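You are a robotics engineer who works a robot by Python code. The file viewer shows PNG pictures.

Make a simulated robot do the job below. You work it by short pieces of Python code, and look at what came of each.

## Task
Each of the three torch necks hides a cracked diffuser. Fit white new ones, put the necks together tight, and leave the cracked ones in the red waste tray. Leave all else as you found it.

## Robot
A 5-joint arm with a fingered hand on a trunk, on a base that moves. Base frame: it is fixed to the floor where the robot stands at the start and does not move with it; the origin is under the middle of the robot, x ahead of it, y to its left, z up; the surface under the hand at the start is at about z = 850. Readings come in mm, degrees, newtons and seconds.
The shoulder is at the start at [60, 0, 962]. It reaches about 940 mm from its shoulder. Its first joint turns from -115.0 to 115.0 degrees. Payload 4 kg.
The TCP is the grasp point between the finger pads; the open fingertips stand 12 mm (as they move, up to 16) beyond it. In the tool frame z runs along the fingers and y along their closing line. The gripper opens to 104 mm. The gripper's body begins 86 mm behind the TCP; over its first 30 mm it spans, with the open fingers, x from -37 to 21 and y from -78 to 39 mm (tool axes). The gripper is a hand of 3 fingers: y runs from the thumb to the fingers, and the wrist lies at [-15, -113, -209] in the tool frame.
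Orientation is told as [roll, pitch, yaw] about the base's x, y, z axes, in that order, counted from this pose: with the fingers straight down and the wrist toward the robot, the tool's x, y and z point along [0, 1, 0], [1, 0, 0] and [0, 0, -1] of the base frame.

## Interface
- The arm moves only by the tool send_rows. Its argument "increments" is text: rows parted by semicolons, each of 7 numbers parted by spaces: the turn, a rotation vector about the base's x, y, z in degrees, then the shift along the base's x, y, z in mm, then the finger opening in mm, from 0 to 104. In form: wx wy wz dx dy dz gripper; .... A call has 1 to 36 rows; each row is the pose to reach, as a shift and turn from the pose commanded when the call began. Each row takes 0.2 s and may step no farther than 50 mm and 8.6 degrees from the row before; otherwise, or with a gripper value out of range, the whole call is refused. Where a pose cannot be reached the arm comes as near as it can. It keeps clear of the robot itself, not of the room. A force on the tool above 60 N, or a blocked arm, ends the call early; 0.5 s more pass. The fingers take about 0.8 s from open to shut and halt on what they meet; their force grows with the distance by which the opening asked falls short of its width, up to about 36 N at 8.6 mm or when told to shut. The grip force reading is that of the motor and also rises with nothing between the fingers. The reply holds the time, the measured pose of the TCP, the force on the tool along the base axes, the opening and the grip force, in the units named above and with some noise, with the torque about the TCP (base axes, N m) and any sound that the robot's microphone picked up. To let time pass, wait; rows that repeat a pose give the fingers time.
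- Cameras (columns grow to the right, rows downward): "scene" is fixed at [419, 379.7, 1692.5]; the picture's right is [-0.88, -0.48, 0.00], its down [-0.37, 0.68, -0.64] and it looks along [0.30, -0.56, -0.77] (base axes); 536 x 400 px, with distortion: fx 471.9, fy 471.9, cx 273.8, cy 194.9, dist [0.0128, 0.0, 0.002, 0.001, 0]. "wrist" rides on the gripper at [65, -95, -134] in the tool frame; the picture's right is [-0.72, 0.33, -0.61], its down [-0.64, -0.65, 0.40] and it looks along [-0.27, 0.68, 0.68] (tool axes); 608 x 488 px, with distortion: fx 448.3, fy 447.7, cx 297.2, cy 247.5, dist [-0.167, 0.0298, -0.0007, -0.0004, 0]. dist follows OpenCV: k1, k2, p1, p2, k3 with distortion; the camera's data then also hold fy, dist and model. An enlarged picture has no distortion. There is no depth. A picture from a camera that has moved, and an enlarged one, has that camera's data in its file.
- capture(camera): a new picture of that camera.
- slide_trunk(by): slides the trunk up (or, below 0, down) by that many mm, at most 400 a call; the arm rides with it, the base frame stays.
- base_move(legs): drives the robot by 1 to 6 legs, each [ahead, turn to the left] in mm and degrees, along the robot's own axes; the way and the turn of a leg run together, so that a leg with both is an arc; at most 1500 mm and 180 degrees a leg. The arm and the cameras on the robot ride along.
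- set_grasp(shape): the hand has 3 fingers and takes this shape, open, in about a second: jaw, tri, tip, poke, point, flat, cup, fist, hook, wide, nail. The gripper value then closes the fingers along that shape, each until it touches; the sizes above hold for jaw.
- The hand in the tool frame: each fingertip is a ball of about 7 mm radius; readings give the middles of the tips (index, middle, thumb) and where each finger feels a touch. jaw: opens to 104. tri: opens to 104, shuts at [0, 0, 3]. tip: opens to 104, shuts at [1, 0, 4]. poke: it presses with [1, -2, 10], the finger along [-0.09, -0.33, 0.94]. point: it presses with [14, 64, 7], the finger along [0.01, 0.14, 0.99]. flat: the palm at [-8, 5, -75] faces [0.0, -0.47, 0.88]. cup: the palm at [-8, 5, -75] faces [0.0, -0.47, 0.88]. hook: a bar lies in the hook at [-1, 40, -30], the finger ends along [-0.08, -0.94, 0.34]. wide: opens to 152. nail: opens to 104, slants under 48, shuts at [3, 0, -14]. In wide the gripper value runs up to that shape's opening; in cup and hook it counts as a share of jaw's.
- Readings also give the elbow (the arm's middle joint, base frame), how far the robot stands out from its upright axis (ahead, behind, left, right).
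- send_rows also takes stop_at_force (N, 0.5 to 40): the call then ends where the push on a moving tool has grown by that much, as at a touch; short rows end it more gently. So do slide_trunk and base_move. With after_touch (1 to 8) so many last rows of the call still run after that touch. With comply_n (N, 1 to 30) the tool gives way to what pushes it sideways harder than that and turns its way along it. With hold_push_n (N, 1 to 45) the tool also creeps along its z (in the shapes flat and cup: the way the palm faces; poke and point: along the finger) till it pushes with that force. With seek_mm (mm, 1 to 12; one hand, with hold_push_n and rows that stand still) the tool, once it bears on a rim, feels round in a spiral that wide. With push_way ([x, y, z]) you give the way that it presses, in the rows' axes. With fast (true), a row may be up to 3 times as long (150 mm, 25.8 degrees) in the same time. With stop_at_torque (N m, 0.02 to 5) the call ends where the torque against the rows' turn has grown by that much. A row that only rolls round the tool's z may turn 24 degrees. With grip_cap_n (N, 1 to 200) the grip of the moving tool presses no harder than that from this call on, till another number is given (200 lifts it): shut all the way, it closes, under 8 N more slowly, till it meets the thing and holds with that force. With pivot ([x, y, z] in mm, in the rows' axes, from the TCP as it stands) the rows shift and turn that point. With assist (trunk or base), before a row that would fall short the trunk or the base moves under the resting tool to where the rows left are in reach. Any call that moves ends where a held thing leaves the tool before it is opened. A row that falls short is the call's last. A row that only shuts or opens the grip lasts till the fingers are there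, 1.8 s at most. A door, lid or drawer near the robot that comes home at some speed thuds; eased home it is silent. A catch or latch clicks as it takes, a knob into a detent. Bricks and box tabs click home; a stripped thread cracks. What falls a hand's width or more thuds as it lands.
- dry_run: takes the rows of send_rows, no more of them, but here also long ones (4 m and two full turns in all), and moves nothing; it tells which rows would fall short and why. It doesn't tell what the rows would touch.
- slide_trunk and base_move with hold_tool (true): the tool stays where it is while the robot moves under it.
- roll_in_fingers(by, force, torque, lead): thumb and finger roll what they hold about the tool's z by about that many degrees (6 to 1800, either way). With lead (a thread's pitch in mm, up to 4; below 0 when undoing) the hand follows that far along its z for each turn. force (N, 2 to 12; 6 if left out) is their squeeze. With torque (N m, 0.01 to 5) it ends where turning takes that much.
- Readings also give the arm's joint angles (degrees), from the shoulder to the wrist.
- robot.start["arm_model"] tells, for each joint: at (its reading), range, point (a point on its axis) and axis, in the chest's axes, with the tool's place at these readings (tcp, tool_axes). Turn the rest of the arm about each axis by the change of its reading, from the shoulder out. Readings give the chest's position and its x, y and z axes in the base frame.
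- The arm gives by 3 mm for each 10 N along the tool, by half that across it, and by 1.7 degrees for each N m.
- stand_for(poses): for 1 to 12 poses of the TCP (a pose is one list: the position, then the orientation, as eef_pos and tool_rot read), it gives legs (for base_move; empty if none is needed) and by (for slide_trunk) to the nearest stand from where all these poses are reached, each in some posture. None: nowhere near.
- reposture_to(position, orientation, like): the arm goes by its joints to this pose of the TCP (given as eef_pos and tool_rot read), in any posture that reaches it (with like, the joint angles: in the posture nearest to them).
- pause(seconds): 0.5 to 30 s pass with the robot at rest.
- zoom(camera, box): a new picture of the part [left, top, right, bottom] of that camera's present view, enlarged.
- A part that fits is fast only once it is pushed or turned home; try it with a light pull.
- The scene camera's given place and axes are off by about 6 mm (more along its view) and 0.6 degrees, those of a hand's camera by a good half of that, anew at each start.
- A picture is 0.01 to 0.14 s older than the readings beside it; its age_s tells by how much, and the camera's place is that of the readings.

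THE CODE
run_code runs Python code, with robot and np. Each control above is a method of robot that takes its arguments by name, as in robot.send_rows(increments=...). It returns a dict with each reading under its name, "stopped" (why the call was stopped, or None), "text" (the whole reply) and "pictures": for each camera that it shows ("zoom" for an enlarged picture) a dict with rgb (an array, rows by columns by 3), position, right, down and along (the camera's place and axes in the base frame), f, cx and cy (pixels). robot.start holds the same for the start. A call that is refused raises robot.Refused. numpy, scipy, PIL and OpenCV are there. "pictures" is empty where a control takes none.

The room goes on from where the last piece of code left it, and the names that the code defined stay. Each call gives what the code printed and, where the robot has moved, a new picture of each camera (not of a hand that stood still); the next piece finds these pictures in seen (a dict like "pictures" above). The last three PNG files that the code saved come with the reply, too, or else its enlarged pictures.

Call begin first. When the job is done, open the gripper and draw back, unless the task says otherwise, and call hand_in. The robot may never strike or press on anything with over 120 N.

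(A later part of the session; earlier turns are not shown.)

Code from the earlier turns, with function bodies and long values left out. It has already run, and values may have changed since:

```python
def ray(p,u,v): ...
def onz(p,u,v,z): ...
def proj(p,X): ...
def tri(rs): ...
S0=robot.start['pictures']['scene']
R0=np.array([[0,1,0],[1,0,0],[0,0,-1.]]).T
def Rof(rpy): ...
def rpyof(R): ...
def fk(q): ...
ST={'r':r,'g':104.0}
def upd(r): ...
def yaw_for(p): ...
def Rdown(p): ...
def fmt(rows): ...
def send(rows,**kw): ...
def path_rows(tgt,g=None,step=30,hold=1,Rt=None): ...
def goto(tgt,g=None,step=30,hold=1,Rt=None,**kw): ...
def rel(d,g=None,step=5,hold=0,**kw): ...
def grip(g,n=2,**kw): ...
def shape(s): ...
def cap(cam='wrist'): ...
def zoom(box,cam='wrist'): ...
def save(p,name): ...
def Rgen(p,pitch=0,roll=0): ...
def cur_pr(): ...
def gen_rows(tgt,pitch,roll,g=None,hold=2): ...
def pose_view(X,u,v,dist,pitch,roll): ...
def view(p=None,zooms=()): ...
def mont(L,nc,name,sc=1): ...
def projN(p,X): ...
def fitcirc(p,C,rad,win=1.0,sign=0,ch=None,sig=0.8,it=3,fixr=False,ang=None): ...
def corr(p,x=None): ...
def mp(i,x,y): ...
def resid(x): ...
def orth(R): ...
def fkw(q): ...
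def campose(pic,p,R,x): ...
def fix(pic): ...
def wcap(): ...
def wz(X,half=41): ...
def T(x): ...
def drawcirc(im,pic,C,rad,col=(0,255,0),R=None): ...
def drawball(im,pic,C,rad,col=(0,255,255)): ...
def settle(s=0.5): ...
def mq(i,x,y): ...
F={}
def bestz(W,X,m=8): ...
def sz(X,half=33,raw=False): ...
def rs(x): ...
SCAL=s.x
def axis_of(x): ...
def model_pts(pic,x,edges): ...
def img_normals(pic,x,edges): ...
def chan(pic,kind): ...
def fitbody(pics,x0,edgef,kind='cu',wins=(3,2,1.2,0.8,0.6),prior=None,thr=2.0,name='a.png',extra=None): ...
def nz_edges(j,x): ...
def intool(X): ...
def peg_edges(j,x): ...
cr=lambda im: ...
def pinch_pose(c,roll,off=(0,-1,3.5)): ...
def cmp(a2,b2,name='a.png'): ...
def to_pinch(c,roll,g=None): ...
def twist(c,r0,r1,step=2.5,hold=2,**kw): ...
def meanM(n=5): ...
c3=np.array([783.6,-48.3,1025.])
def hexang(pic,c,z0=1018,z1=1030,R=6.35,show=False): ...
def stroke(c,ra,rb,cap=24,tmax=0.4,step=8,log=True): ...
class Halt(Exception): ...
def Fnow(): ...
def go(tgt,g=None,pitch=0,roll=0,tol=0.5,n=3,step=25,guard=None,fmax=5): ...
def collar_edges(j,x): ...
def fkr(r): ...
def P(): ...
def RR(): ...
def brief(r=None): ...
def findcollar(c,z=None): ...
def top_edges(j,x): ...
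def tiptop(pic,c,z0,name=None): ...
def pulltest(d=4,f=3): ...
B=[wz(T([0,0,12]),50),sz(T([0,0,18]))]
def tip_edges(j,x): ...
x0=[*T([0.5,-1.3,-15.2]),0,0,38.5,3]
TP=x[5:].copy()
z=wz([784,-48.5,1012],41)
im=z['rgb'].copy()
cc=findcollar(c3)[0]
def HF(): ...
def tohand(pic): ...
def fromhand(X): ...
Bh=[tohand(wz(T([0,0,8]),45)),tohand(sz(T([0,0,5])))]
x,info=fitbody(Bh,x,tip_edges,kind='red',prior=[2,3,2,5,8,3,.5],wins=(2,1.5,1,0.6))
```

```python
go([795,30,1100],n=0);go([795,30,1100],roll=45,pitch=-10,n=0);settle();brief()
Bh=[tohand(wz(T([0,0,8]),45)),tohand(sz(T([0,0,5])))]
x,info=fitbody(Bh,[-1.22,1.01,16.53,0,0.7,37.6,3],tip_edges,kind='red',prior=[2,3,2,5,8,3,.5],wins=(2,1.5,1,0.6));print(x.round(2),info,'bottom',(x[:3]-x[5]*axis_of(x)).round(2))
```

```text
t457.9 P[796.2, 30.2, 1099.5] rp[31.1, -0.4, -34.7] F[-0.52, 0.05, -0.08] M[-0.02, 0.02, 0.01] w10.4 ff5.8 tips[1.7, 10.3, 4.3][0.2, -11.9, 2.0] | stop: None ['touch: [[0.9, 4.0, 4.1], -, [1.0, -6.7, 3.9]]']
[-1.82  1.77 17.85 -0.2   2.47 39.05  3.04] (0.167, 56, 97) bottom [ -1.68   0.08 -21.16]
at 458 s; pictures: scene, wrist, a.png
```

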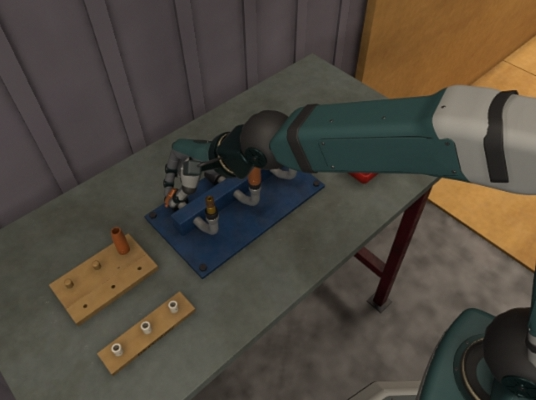

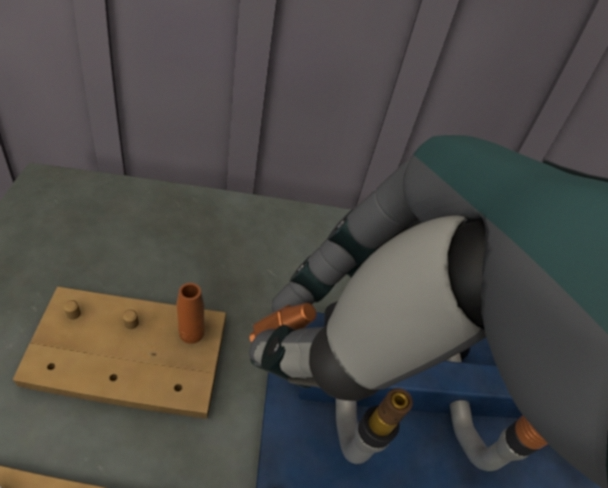

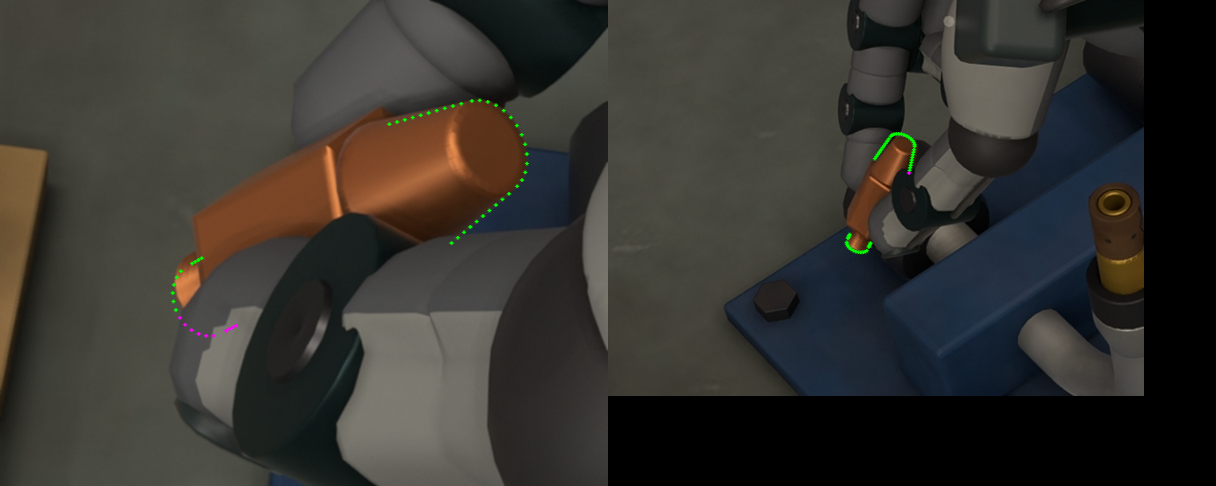

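```python
TP=np.array([37.6,3.0])
def tip_inhand(x0=None,name='b.png'):
    x0=[-1.2,1.0,16.5,0,0] if x0 is None else x0
    x,info=fitbody([tohand(wz(T([0,0,5]),45))],x0,tip_edges,kind='red',prior=[.15,3,3,1,8],wins=(2,1.5,1,0.6),name=name)
    bot=x[:3]-TP[0]*axis_of(x);print('tip in hand',x.round(2),info,'bottom',bot.round(2));return x,bot
go([830,70,1100],n=0);go([906,131,1000],n=0,step=20);go([906.5,131,910],step=12);settle();brief()
x,bot=tip_inhand()
HOLE=np.array([907,131,865.])
z=wz(HOLE,41);C,rad,e,n=fitcirc(z,HOLE,3.7,win=2.5,sign=1,it=5);print(C,rad,e,n);HOLE=C
im=z['rgb'].copy();drawcirc(im,z,C,rad);save(im,'a.png')
```

```text
t466.6 P[907.5, 130.6, 910.8] rp[0.2, -0.1, 9.4] F[-0.15, 0.25, -0.08] M[0.01, 0.02, -0.04] w10.4 ff5.8 tips[1.7, 10.3, 4.3][0.2, -11.9, 2.0] | stop: None ['touch: [[0.6, 4.9, 3.8], -, [1.4, -6.3, 2.6]]']
tip in hand [-1.23  1.55 17.42  0.47  1.08] (0.075, 40, 44) bottom [ -1.54   0.84 -20.17]
[908.73924783 131.0894791  865.        ] 3.8968040715850427 0.026793041402855655 90
at 467 s; pictures: scene, wrist, b.png, a.png
```

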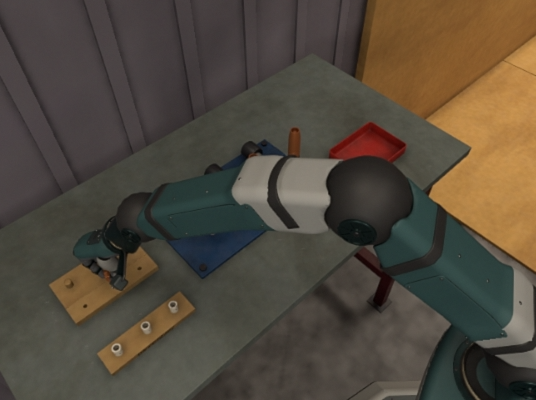

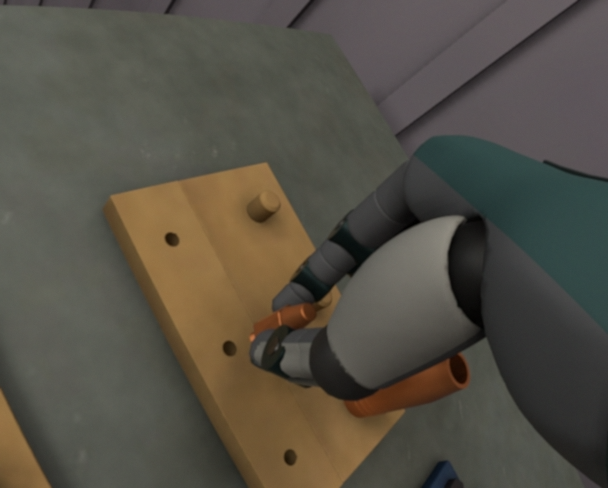

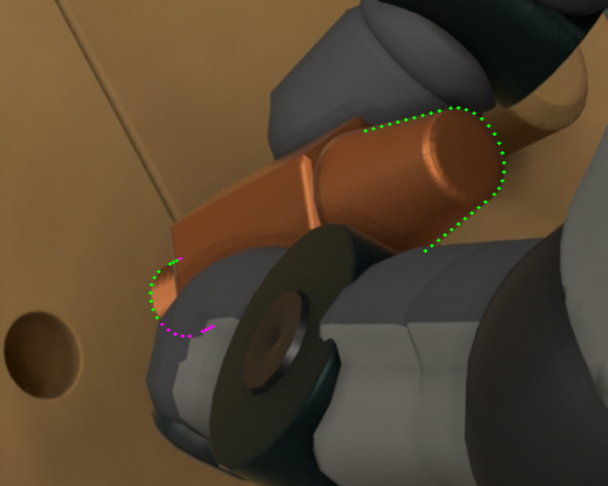

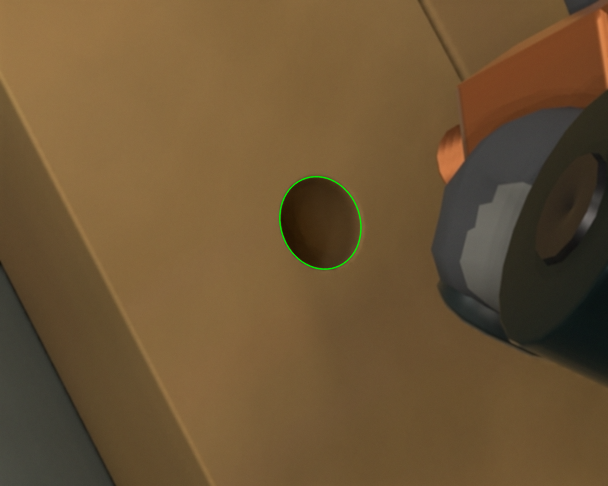

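```python
def aim(target,inh,tol=0.4,n=4,guard=None):
    """bring the hand-frame point inh to the world point target"""
    target=np.array(target,float)
    for i in range(n):
        e=target-fromhand(inh)
        if np.linalg.norm(e[:2])<tol and abs(e[2])<1.0: break
        tg=target-Rdown(P()+e)@R0.T@np.array(inh)
        go(tg,n=0,guard=guard,step=10)
    settle();e=target-fromhand(inh);print('aim err',e.round(2));return e
bot=np.array([-1.1,0.6,-20.7])
aim(HOLE+[0,0,4],bot);brief()
a=wz(HOLE,41);im=a['rgb'].copy();drawcirc(im,a,HOLE,3.9);drawcirc(im,a,fromhand(bot),3,(0,255,255))
rel([0,0,-14],step=1,stop_at_force=2.5);brief();settle();brief();print('stem end z',fromhand(bot).round(1))
b=wz(HOLE,41);mont([im,b,sz(HOLE+[0,0,10])],3,'a.png')
```

```text
aim err [-0.04  1.2   0.29]
t470.0 P[910.0, 129.5, 889.4] rp[-0.1, 0.1, 9.7] F[-0.24, 0.22, -0.49] M[0.0, 0.04, -0.04] w10.5 ff6.1 tips[1.7, 10.3, 4.3][1.3, -12.2, 2.8] | stop: None ['touch: [[1.2, 4.7, 4.2], -, [1.0, -6.3, 2.3]]']
t473.5 P[909.7, 130.7, 877.3] rp[-0.1, 0.1, 9.8] F[0.2, 0.2, 1.6] M[0.01, 0.01, 0.02] w10.7 ff6.0 tips[1.7, 10.3, 4.3][0.1, -11.9, 1.9] | stop: stopped in row 14: the force on the tool changed by as much as was ask ['touch: [[0.9, 5.2, 3.5], -, [1.1, -5.7, 2.0]]']
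t474.0 P[909.7, 130.7, 877.4] rp[-0.1, 0.1, 9.8] F[-0.17, -0.02, 1.56] M[0.01, -0.01, -0.02] w10.7 ff6.2 tips[1.7, 10.3, 4.3][0.1, -11.9, 1.9] | stop: None ['touch: [[0.8, 5.5, 4.0], -, [1.2, -6.0, 2.0]]']
stem end z [908.5 131.1 856.7]
at 474 s; pictures: scene, wrist, a.png
```

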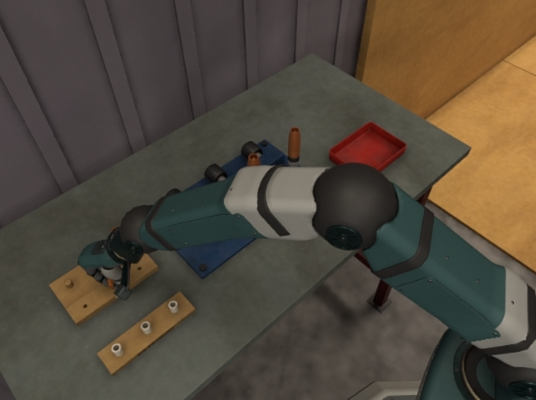

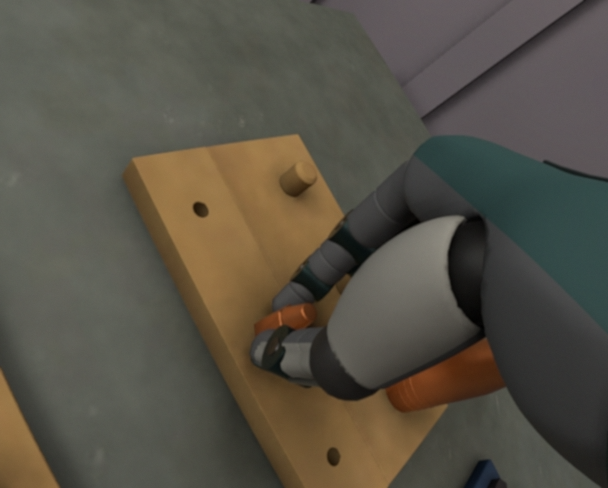

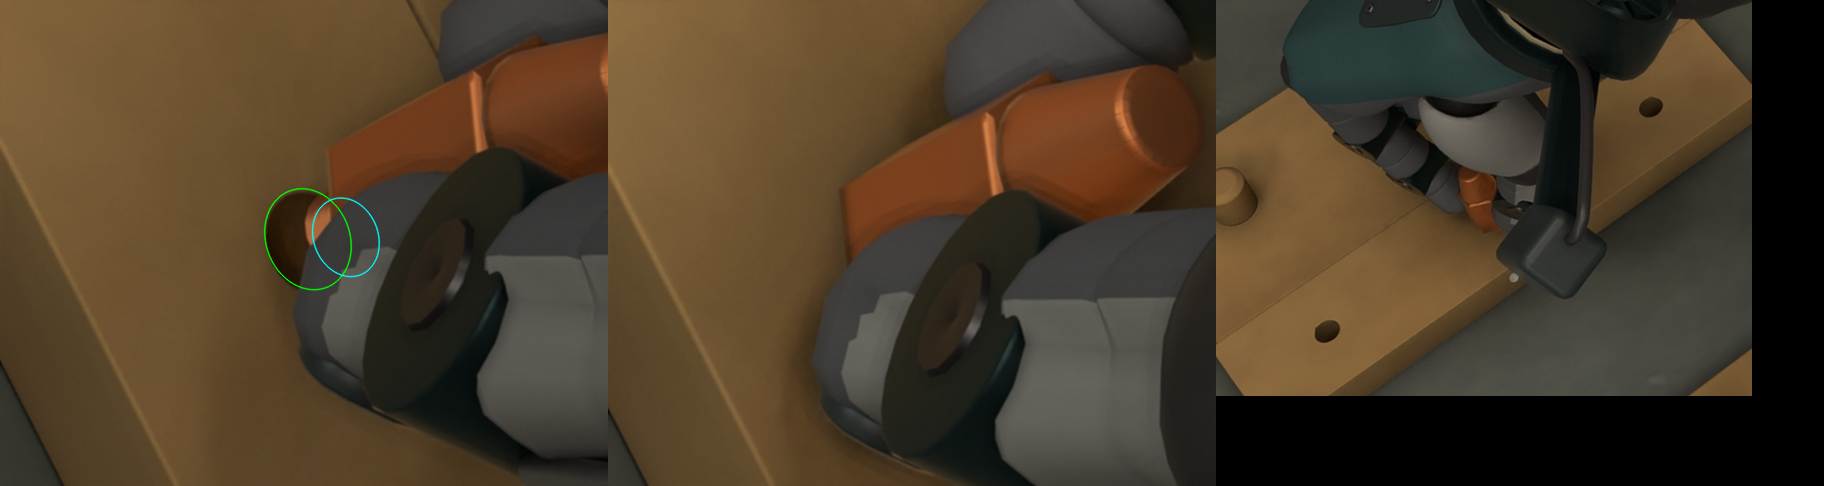

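```python
grip(16,n=2);grip(26,n=2);brief()
rel([0,0,35],step=6,hold=1);settle();brief()
x,info=fitbody([wz(HOLE+[0,0,20],41)],[*HOLE[:2],894.6,0,0],top_edges,kind='red',prior=[3,3,.01,.01,.01],wins=(2,1,0.6),name='b.png');print(x.round(2),info)
go([900,125,1000],n=0);go([830,40,1075],n=0);grip(30,n=2);go([784.5,-48.6,1045]);settle();brief()
cc,info=findcollar(c3);print(cc,info)
go([cc[0]+0.8,cc[1]-0.1,1010.5],guard=4,tol=0.7);settle();brief();print(findcollar(c3))
grip(0,n=4,grip_cap_n=6);settle();brief()
mont([wz(T([0,0,8]),50),sz(T([0,0,5]))],2,'a.png')
```

```text
t476.0 P[909.7, 130.7, 877.3] rp[-0.1, 0.1, 9.8] F[-0.15, -0.2, -0.32] M[-0.02, 0.0, -0.02] w28.3 ff0.1 tips[0.4, 19.8, 3.7][0.4, -22.1, 1.7] | stop: None 
t478.1 P[909.5, 130.6, 913.3] rp[-0.1, 0.1, 9.8] F[-0.06, 0.04, 0.15] M[0.02, -0.02, -0.02] w28.3 ff0.0 tips[0.4, 19.8, 3.7][0.4, -22.1, 1.7] | stop: None 
[908.56 131.41 894.6   -0.    -0.  ] (0.04, 27, 30)
t486.2 P[784.4, -48.2, 1044.1] rp[-0.0, 0.5, -6.5] F[0.16, -0.11, -0.33] M[0.03, -0.01, 0.01] w32.2 ff0.1 tips[-0.1, 22.2, 4.3][-0.2, -24.0, 2.1] | stop: None 
[784.63402283 -48.57988361] (0.067, 87, 88)
t489.4 P[785.7, -49.3, 1010.7] rp[0.1, -0.5, -6.7] F[0.32, -0.08, 0.04] M[-0.01, -0.02, 0.03] w32.2 ff0.1 tips[-0.1, 22.2, 4.3][-0.2, -24.0, 2.1] | stop: None 
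(array([784.16528115, -48.5450368 ]), (0.093, 67, 77))
t492.0 P[785.7, -49.3, 1010.7] rp[0.1, -0.5, -6.7] F[-0.65, 0.03, 0.05] M[-0.02, 0.03, 0.01] w9.2 ff6.6 tips[1.5, 10.9, 3.9][-0.3, -14.1, 3.1] | stop: None ['touch: [[-0.1, 6.8, 3.8], -, [1.1, -8.2, 2.8]]']
at 492 s; pictures: scene, wrist, b.png, a.png
```

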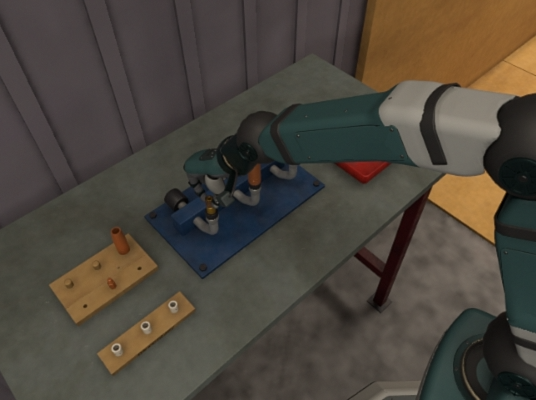

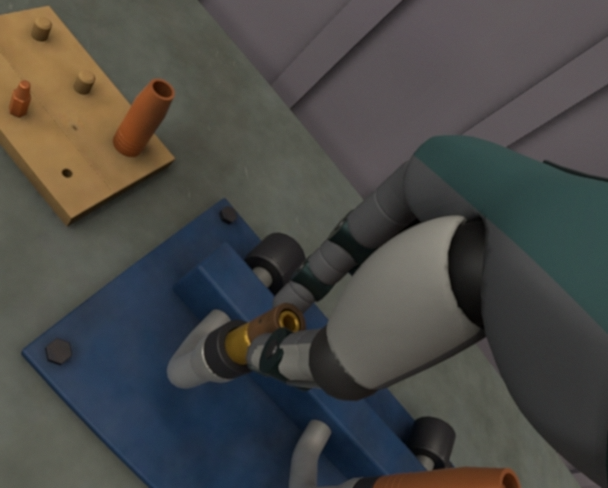

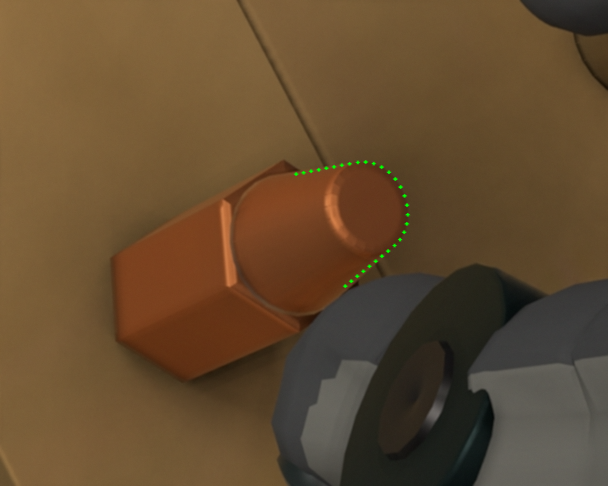

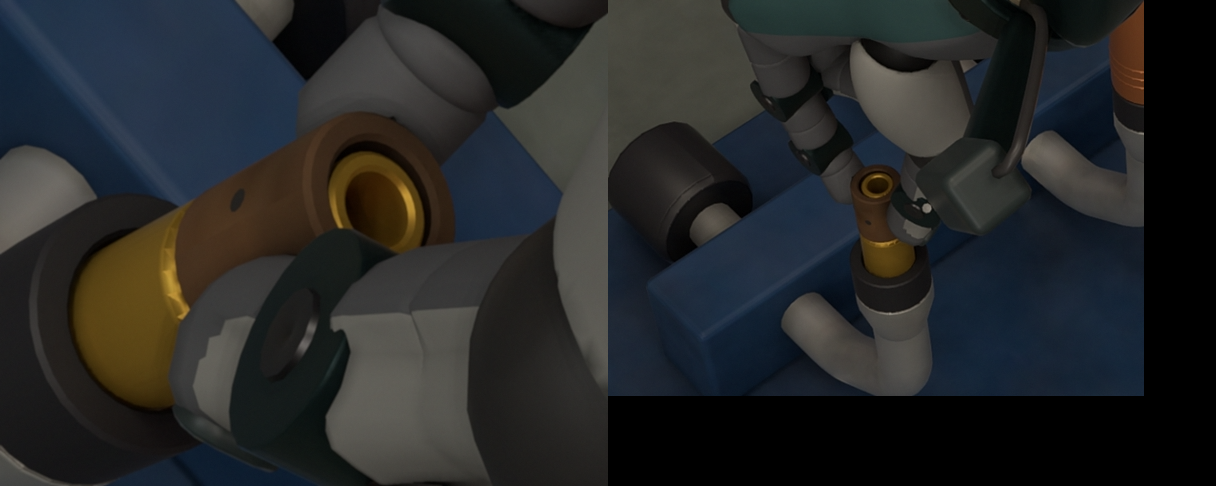

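```python
rel([0,0,30],step=2,stop_at_force=4);settle();brief()
mont([wz(T([0,0,20]),60),sz(T([0,0,15])),zoom([315,105,425,195],'scene')],3,'a.png')
Sc=corr(S0,SCAL)
for uv in [(371,123),(405,144),(365,180),(330,154)]: print(onz(Sc,*uv,872).round(0))
```

```text
t496.0 P[785.2, -48.2, 1040.5] rp[0.1, -0.5, -6.6] F[-0.26, -0.27, -0.16] M[-0.02, 0.01, -0.02] w9.2 ff6.3 tips[1.5, 10.9, 3.9][-0.3, -14.1, 3.1] | stop: None ['touch: [[0.5, 6.8, 4.5], -, [0.7, -7.2, 3.2]]']
[ 632. -547.  872.]
[ 530. -514.  872.]
[ 574. -356.  872.]
[ 679. -395.  872.]
at 496 s; pictures: scene, wrist, a.png
```

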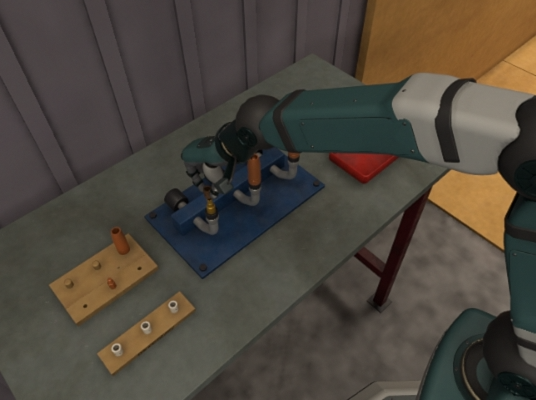

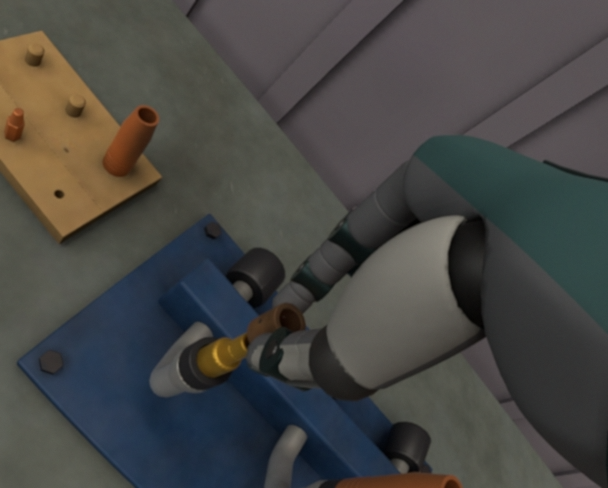

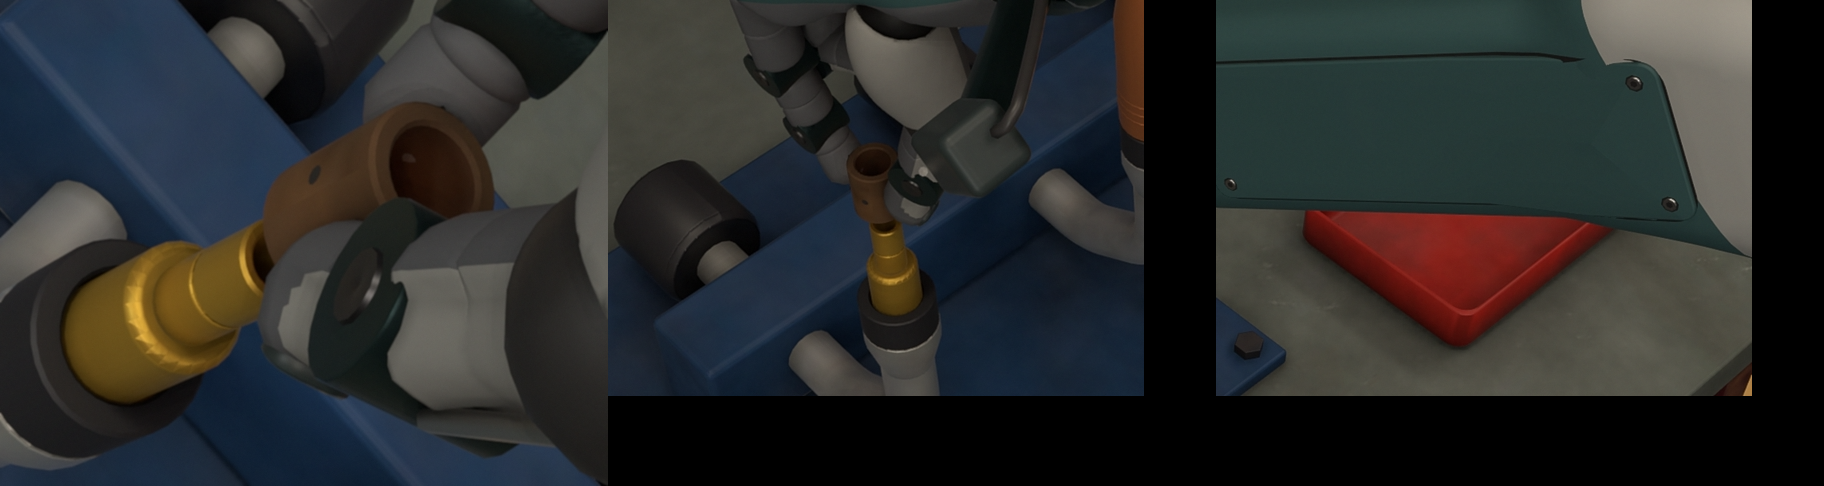

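```python
TRAY=np.array([604,-453.]);TU=np.array([0.28,0.96])
def dump(k):
    xy=TRAY+TU*k
    p=P();go([p[0],p[1],1100],n=0,step=15)
    go([690,-270,1105],n=0,step=25);go([*xy,1060],n=0);go([*xy,905],n=1,tol=2,step=20);brief()
    a=wcap()
    rel([0,0,-45],step=3,stop_at_force=3);brief()
    grip(22,n=2);grip(30,n=2);rel([0,0,50],step=8,hold=1);settle();brief()
    mont([a,wcap()],2,'a.png')
dump(-32)
```

```text
t504.6 P[595.3, -483.5, 905.7] rp[-0.1, -0.1, -54.4] F[0.52, -0.45, -0.23] M[0.01, 0.0, 0.02] w9.3 ff5.7 tips[1.5, 10.9, 3.9][-0.3, -14.1, 3.1] | stop: None ['touch: [[0.0, 6.8, 3.2], -, [1.1, -7.4, 2.9]]']
t507.9 P[595.4, -483.7, 869.3] rp[-0.1, -0.1, -54.4] F[0.1, -0.2, 0.6] M[0.01, -0.04, 0.0] w9.6 ff5.8 tips[1.5, 10.9, 3.9][-0.3, -14.1, 3.1] | stop: stopped in row 14: the force on the tool changed by as much as was ask ['touch: [[-0.5, 7.1, 3.9], -, [0.7, -7.9, 2.8]]']
t512.7 P[594.1, -483.7, 920.0] rp[-0.1, -0.1, -54.4] F[0.2, -0.04, 0.14] M[-0.02, 0.02, -0.02] w26.6 ff0.0 tips[-0.1, 21.8, 4.3][0.1, -22.9, 3.2] | stop: None
at 513 s; pictures: scene, wrist, a.png
```

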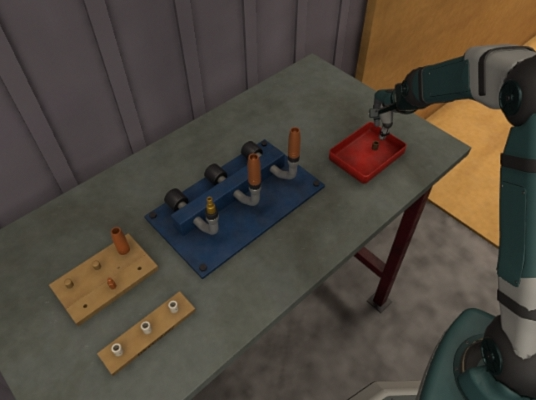

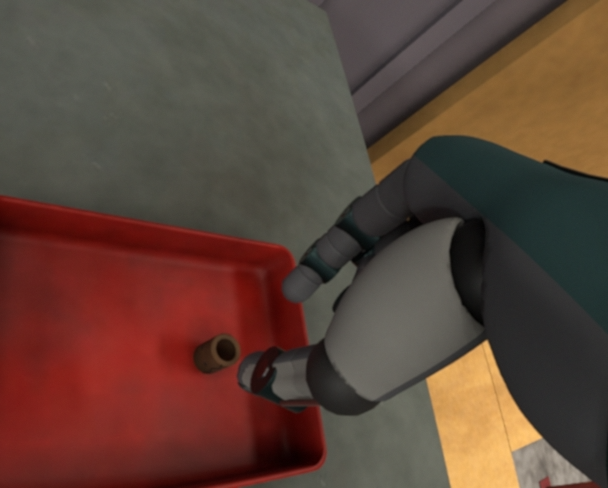

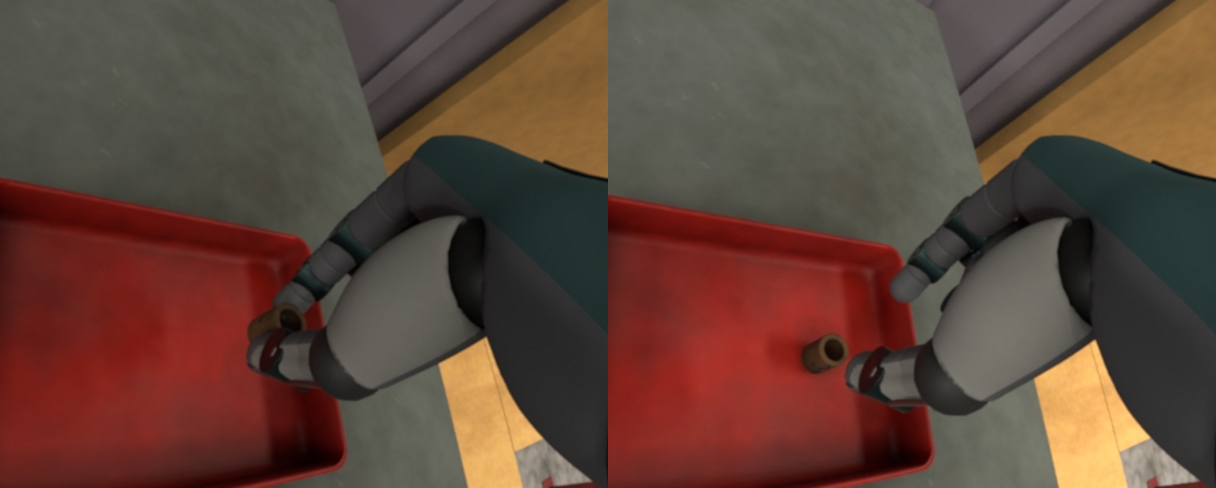

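```python
def from_tray():
    p=P();go([p[0],p[1],1105],n=0,step=20);go([690,-270,1110],n=0)
from_tray();go([784.5,-48.6,1110],n=0);go([784.5,-48.6,1060]);settle();brief()
cc,info=findcollar(c3);print(cc,info)
z=wz([*cc,1005],41);im=z['rgb'].copy()
for zz,rad in [(1014.3,3.2),(1014.0,4.75),(1004,5),(995,8)]: drawcirc(im,z,[*cc,zz],rad)
mont([z,im],2,'b.png')
go([778,60,1060],n=0);go([776,113,1000],n=0);go([776.3,113,910],step=15);settle();brief()
def find_d(X):
    z=wz(X,41);C,rad,e,n=fitcirc(z,X,5.4,win=2,sign=1,it=4);im=z['rgb'].copy();drawcirc(im,z,C,rad);save(im,'a.png');print('diffuser',C.round(2),round(rad,2),e,n);return C
D=find_d(np.r_[F['d1'][:2],881.7])
```

```text
t523.8 P[784.6, -48.4, 1060.4] rp[-0.2, 0.3, -6.2] F[0.6, 0.34, -0.03] M[0.0, 0.05, -0.01] w26.6 ff0.1 tips[-0.1, 21.8, 4.3][0.1, -22.9, 3.2] | stop: None 
[784.16631077 -48.57629038] (0.047, 83, 88)
t530.8 P[775.7, 112.7, 910.3] rp[-0.0, 0.1, 10.2] F[0.06, -0.42, 0.02] M[-0.02, -0.04, 0.0] w26.9 ff0.1 tips[-0.1, 21.8, 4.3][0.1, -22.9, 3.2] | stop: None 
diffuser [776.12 112.47 881.7 ] 5.4 0.03298432966308962 81
at 531 s; pictures: scene, wrist, b.png, a.png
```

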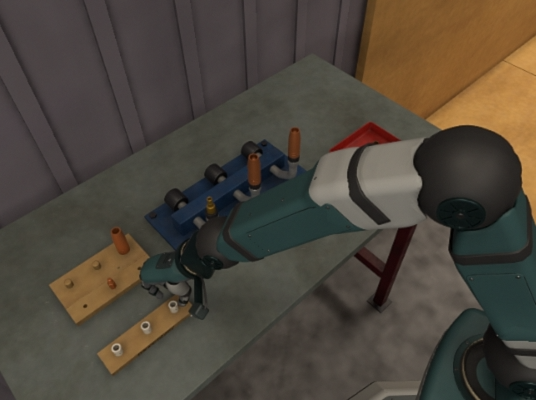

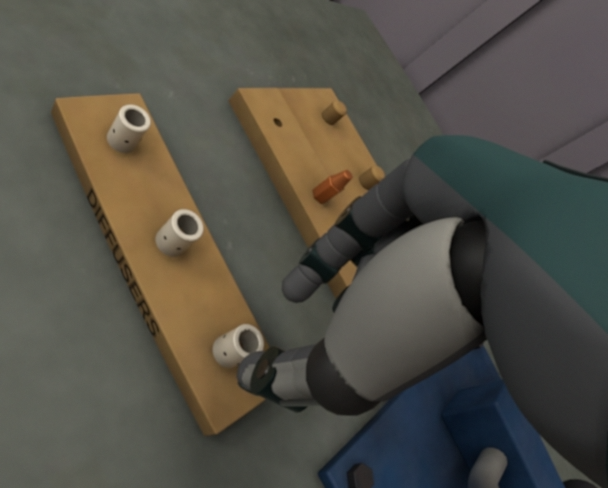

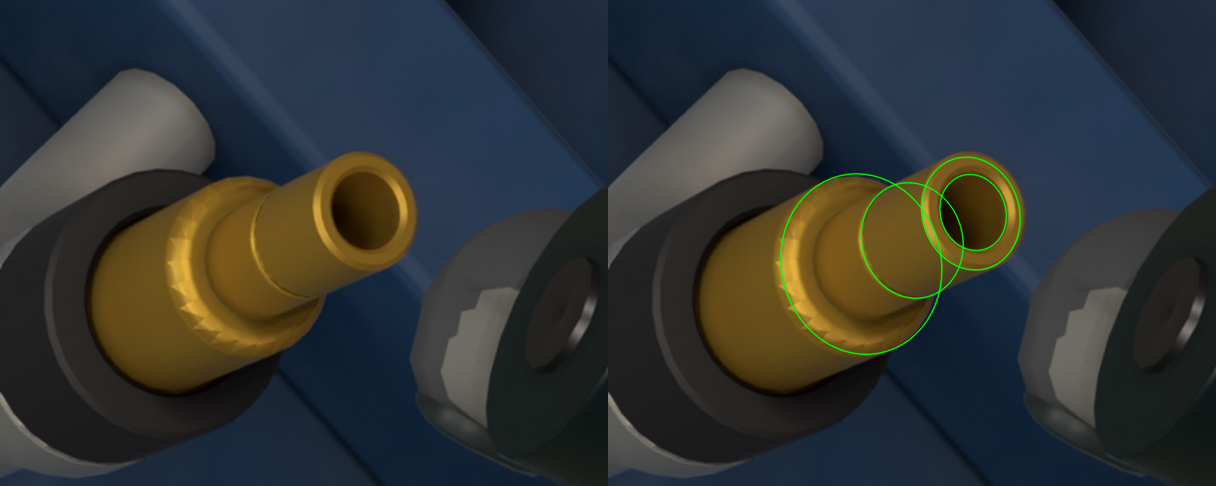

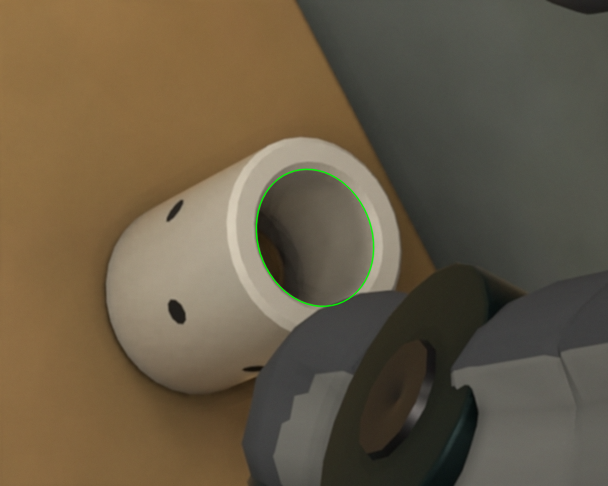

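```python
def aim(target,inh,tol=0.45,n=6,guard=None,gain=0.6,ztol=1.0):
    target=np.array(target,float);inh=np.array(inh,float)
    for i in range(n):
        e=target-fromhand(inh)
        if np.linalg.norm(e[:2])<tol and abs(e[2])<ztol and np.degrees(np.arccos(-RR()[2,2]))<0.8: break
        if np.linalg.norm(e)>3 or np.degrees(np.arccos(-RR()[2,2]))>=0.8:
            go(target-Rdown(P()+e)@R0.T@inh,n=0,guard=guard,step=10)
        else:
            r=send([[0,0,0,*(e*gain),ST['g']]]*3)
            if r['stopped'] or np.linalg.norm(Fnow())>5: brief();raise Halt('contact in aim')
    settle();e=target-fromhand(inh);print('aim err',e.round(2),'its',i);return e
def dif_edges(j,x):
    L,R=x[5:7] if len(x)>5 else DF
    return [('arc',-0.7,R,(95,265),16,1),('sil',-1,R,-L+1,R,12,1),('arc',-L+0.7,R,(-85,85),16,1),('arc',-0.5,5.4,(0,360),30,-1)]
x,info=fitbody([wz(D-[0,0,8],41)],[*D,0,0,19.5,8],dif_edges,kind='blue',prior=[1,1,.01,.01,.01,3,1],wins=(1.5,1,0.6),name=None);print(x.round(2),info);DF=x[5:].copy();D=x[:3].copy()
PC=np.array([-0.7,0.5,-3.5])
grip(28,n=2)
aim(D-[0,0,7.5],PC,guard=4);brief()
grip(0,n=4,grip_cap_n=6);settle();brief();zg=D[2]-P()[2];print('top over TCP',zg)
rel([0,0,25],step=2,stop_at_force=4);settle();brief()
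def dif_inhand(x0,name='a.png',prior=[.3,3,.5,4,8]):
    x,info=fitbody([tohand(wz(T([0,0,5]),45))],x0,dif_edges,kind='blue',prior=prior,wins=(1.5,1,0.6),name=name)
    bot=x[:3]-DF[0]*axis_of(x);print('diffuser in hand',x.round(2),info,'bottom',bot.round(2));return x,bot
xd,bot=dif_inhand([-0.7,0.5,zg,0,0])
```

```text
[776.46 112.25 881.7    0.     0.    20.32   8.06] (0.039, 71, 75)
aim err [0.27 0.   0.31] its 5
t536.6 P[777.0, 111.9, 877.4] rp[-0.1, -0.0, 10.2] F[0.06, -0.61, 0.09] M[0.0, -0.03, 0.0] w26.0 ff0.0 tips[0.7, 20.6, 4.1][-0.2, -22.4, 2.9] | stop: None 
t539.0 P[776.6, 111.8, 877.2] rp[-0.1, 0.1, 10.2] F[0.05, 0.14, 0.91] M[-0.02, -0.03, -0.01] w4.8 ff6.0 tips[1.9, 11.6, 5.4][-0.4, -12.8, 2.5] | stop: None ['touch: [[0.8, 7.5, 4.8], -, [0.1, -7.6, 3.6]]']
top over TCP 4.507651903208512
t542.6 P[775.9, 112.7, 904.2] rp[-0.0, -0.0, 10.2] F[0.02, 0.09, 0.33] M[0.02, -0.01, 0.0] w4.7 ff5.7 tips[1.9, 11.6, 5.4][1.4, -13.6, 2.9] | stop: None ['touch: [[0.6, 7.6, 4.9], -, [-0.5, -7.7, 4.3]]']
diffuser in hand [-0.51  2.26  5.6   1.87  0.84] (0.037, 55, 64) bottom [ -1.17   1.97 -14.71]
at 543 s; pictures: scene, wrist, a.png
```

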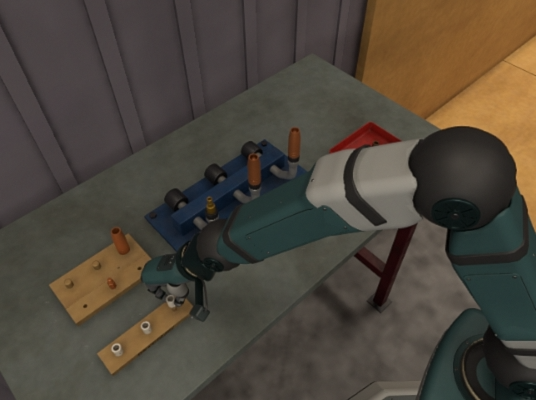

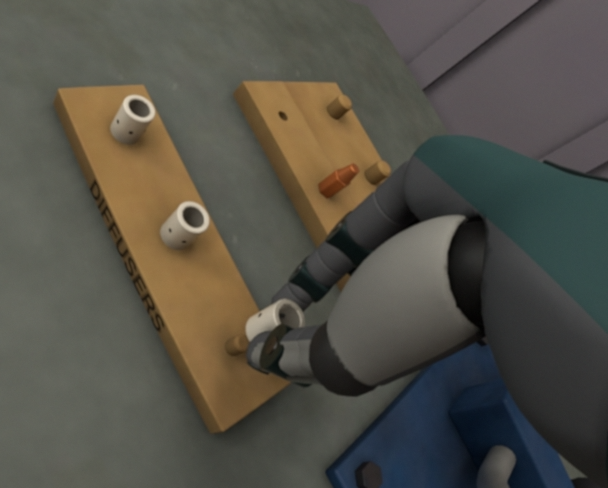

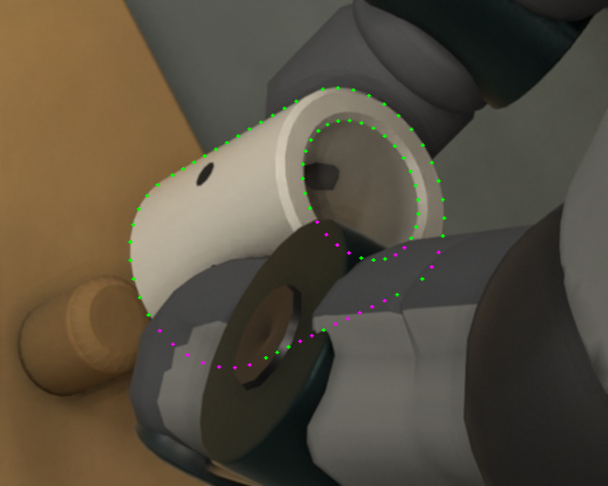

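```python
def touchc(n=4):
    L=[]
    for i in range(n):
        r=settle();t=r.get('touch')
        if t and isinstance(t[0],(list,tuple)) and isinstance(t[2],(list,tuple)): L.append((np.array(t[0],float)+np.array(t[2],float))/2)
    return np.mean(L,0) if L else None
print(ST['r'].get('touch'))
p=P();go([p[0],p[1],1060],n=0,step=20);go([784.5,-48.6,1060],n=0,step=20);go([785,-50,1046]);settle();brief()
tc=touchc();print('touch centre',tc)
xd,bot=dif_inhand([0,1.8,zg,0,0],name='b.png',prior=[.1,3,.1,4,8])
cc,info=findcollar(c3);print(cc,info)
```

```text
[[0.6, 7.6, 4.9], None, [-0.5, -7.7, 4.3]]
t548.7 P[785.1, -50.4, 1047.0] rp[-0.1, -0.1, -6.5] F[-0.45, 0.1, 0.27] M[0.01, 0.0, -0.03] w4.7 ff5.3 tips[1.9, 11.6, 5.4][1.4, -13.6, 2.9] | stop: None ['touch: [[1.0, 7.1, 5.6], -, [-0.1, -7.6, 4.0]]']
touch centre [ 0.525  -0.35    4.2375]
diffuser in hand [0.48 1.78 4.55 2.73 0.21] (0.035, 57, 62) bottom [ -0.49   1.7  -15.74]
[784.95221225 -48.43833412] (0.075, 87, 88)
at 551 s; pictures: scene, wrist, b.png
```

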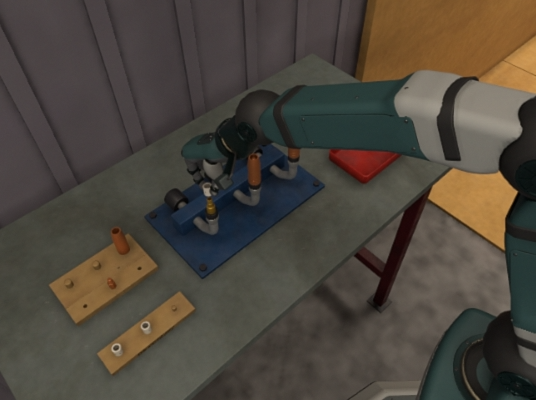

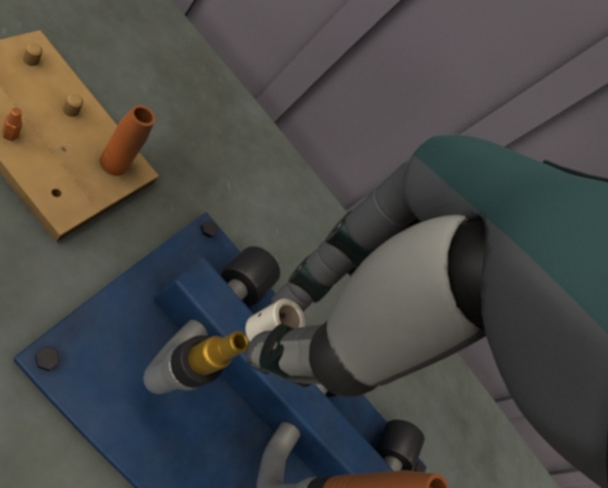

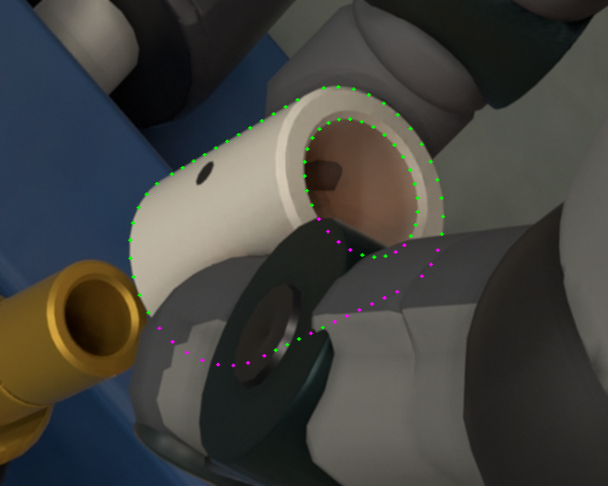

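```python
bot=np.array([-0.65,1.8,-15.5])
aim([784.7,-48.5,1017.5],bot);brief();print(findcollar(c3))
a=wz([784.7,-48.5,1015],45)
rel([0,0,-27],step=1,stop_at_force=3);brief();settle();brief();print('bottom at',fromhand(bot).round(1))
mont([a,wz([784.7,-48.5,1000],45),sz([784.7,-48.5,1005])],3,'a.png')
```

```text
aim err [ 0.32 -0.25 -0.4 ] its 3
t553.4 P[784.8, -50.1, 1033.4] rp[0.1, 0.1, -6.8] F[0.06, 0.05, 0.05] M[0.03, 0.0, 0.03] w4.7 ff5.8 tips[1.9, 11.6, 5.4][1.4, -13.6, 2.9] | stop: None ['touch: [[0.9, 6.6, 5.6], -, [0.1, -7.9, 3.1]]']
(array([784.90574181, -48.38954795]), (0.086, 86, 88))
t555.3 P[785.6, -51.2, 1029.8] rp[0.1, 0.1, -6.9] F[-0.1, -0.2, 1.2] M[-0.02, 0.0, -0.03] w5.1 ff5.9 tips[1.9, 11.6, 5.4][1.4, -13.6, 2.9] | stop: stopped in row 7: the force on the tool changed by as much as was aske ['touch: [[0.9, 7.6, 5.0], -, [-0.1, -6.6, 3.5]]']
t555.9 P[785.6, -51.2, 1029.8] rp[0.1, 0.1, -6.9] F[0.12, -0.09, 1.0] M[0.02, 0.05, -0.06] w5.1 ff5.8 tips[1.9, 11.6, 5.4][1.4, -13.6, 2.9] | stop: None ['touch: [[1.7, 7.1, 5.3], -, [-0.1, -6.2, 4.3]]']
bottom at [ 785.2  -49.3 1014.3]
at 556 s; pictures: scene, wrist, a.png
```

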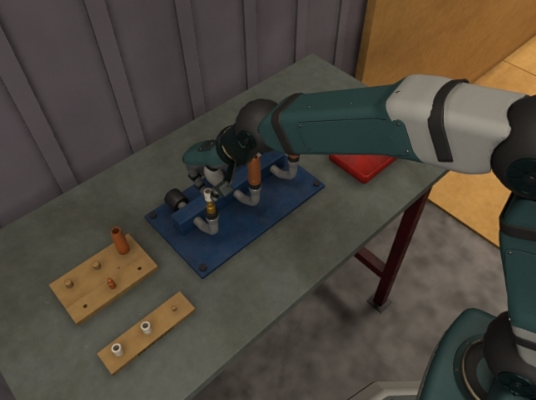

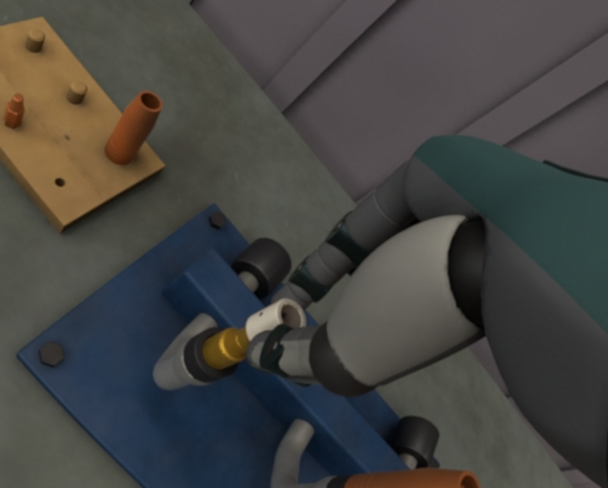

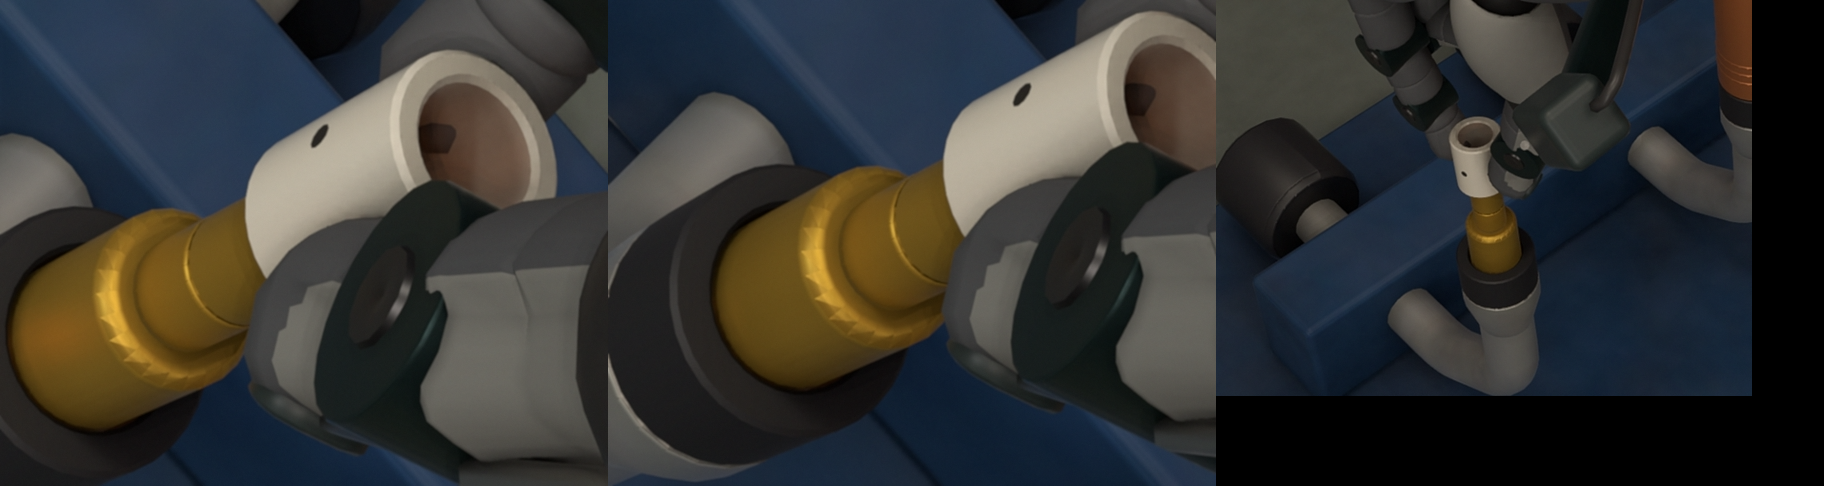

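```python
def rel_dif(zb=1014.3,name='a.png'):
    z=wz([784.7,-48.5,1008] if CUR is None else [*CUR,1008],62)
    c=(784.7,-48.5) if CUR is None else CUR
    cc,info=findcollar(c,z)
    top=fromhand(xd[:3])
    x,info2=fitbody([z],[top[0],top[1],zb+DF[0],0,0],dif_edges,kind='blue',prior=[3,3,.02,6,6],wins=(1.5,1,0.6),name=name)
    b=x[:3]-DF[0]*axis_of(x);print('post',cc.round(2),info,'diffuser bottom',b.round(2),'tilt',x[3:].round(1),info2,'offset',(b[:2]-cc).round(2));return b[:2]-cc
CUR=None
off=rel_dif()
s=sz([784.7,-48.5,1005])
x,info2=fitbody([s],[*fromhand(xd[:3])[:2],1014.3+DF[0],0,0],dif_edges,kind='blue',prior=[3,3,.02,3,3],wins=(2,1,0.6),name='b.png');b=x[:3]-DF[0]*axis_of(x)
cc,info=findcollar(c3,s);print('scene offset',(b[:2]-cc).round(2),x[3:].round(1))
```

```text
post [784.66 -48.57] (0.048, 88, 88) diffuser bottom [ 785.35  -49.02 1014.38] tilt [ 4.  -2.9] (0.028, 58, 64) offset [ 0.68 -0.45]
scene offset [ 0.32 -0.64] [ 3.6 -2.5]
at 556 s; pictures: a.png, b.png
```

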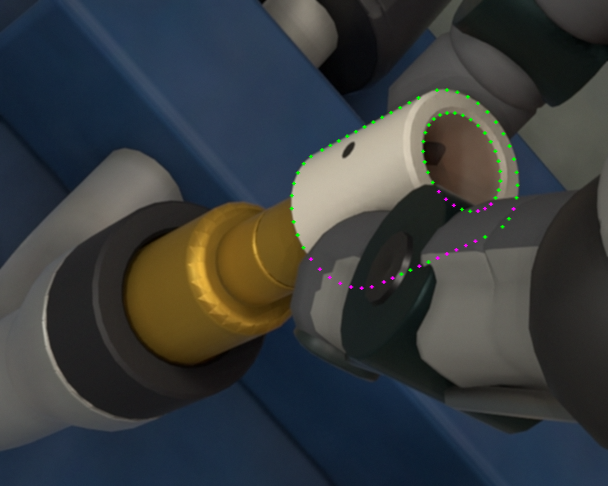

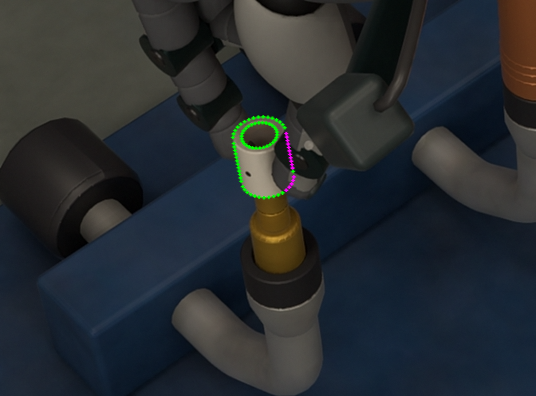

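```python
rel([-1.3,1.1,0.3],step=0.6,hold=2);brief()
off=rel_dif(name='b.png')
rel([0,0,-23],step=1,stop_at_force=3);brief();settle();brief();print('bottom at',fromhand(bot).round(1))
mont([wz([784.7,-48.5,1000],45),sz([784.7,-48.5,1005])],3,'a.png')
```

```text
t557.0 P[784.3, -50.0, 1029.0] rp[0.1, 0.1, -6.8] F[2.03, -0.21, 0.28] M[0.01, -0.01, 0.02] w4.2 ff5.7 tips[0.0, 10.7, 5.3][0.7, -14.0, 4.1] | stop: None ['touch: [[1.2, 7.1, 5.2], -, [0.0, -8.6, 4.1]]']
post [784.89 -48.24] (0.047, 82, 88) diffuser bottom [ 783.89  -47.87 1014.31] tilt [-2.   0.4] (0.038, 54, 61) offset [-1.    0.37]
t561.9 P[784.6, -49.9, 1010.4] rp[0.1, 0.1, -6.8] F[0.0, 0.9, 1.4] M[0.01, 0.0, -0.01] w5.8 ff6.4 tips[1.9, 10.9, 3.9][0.1, -13.6, 3.8] | stop: stopped in row 22: the force on the tool changed by as much as was ask ['touch: [[1.3, 6.2, 4.3], -, [-0.1, -7.6, 4.3]]']
t562.4 P[784.2, -49.8, 1010.5] rp[0.0, 0.1, -6.8] F[1.14, 0.66, 1.33] M[-0.01, 0.0, -0.02] w5.9 ff6.1 tips[1.9, 10.9, 3.9][-0.5, -13.0, 4.4] | stop: None ['touch: [[0.0, 6.2, 5.1], -, [-0.2, -8.3, 3.6]]']
bottom at [783.7 -48.  995. ]
at 562 s; pictures: scene, wrist, b.png, a.png
```

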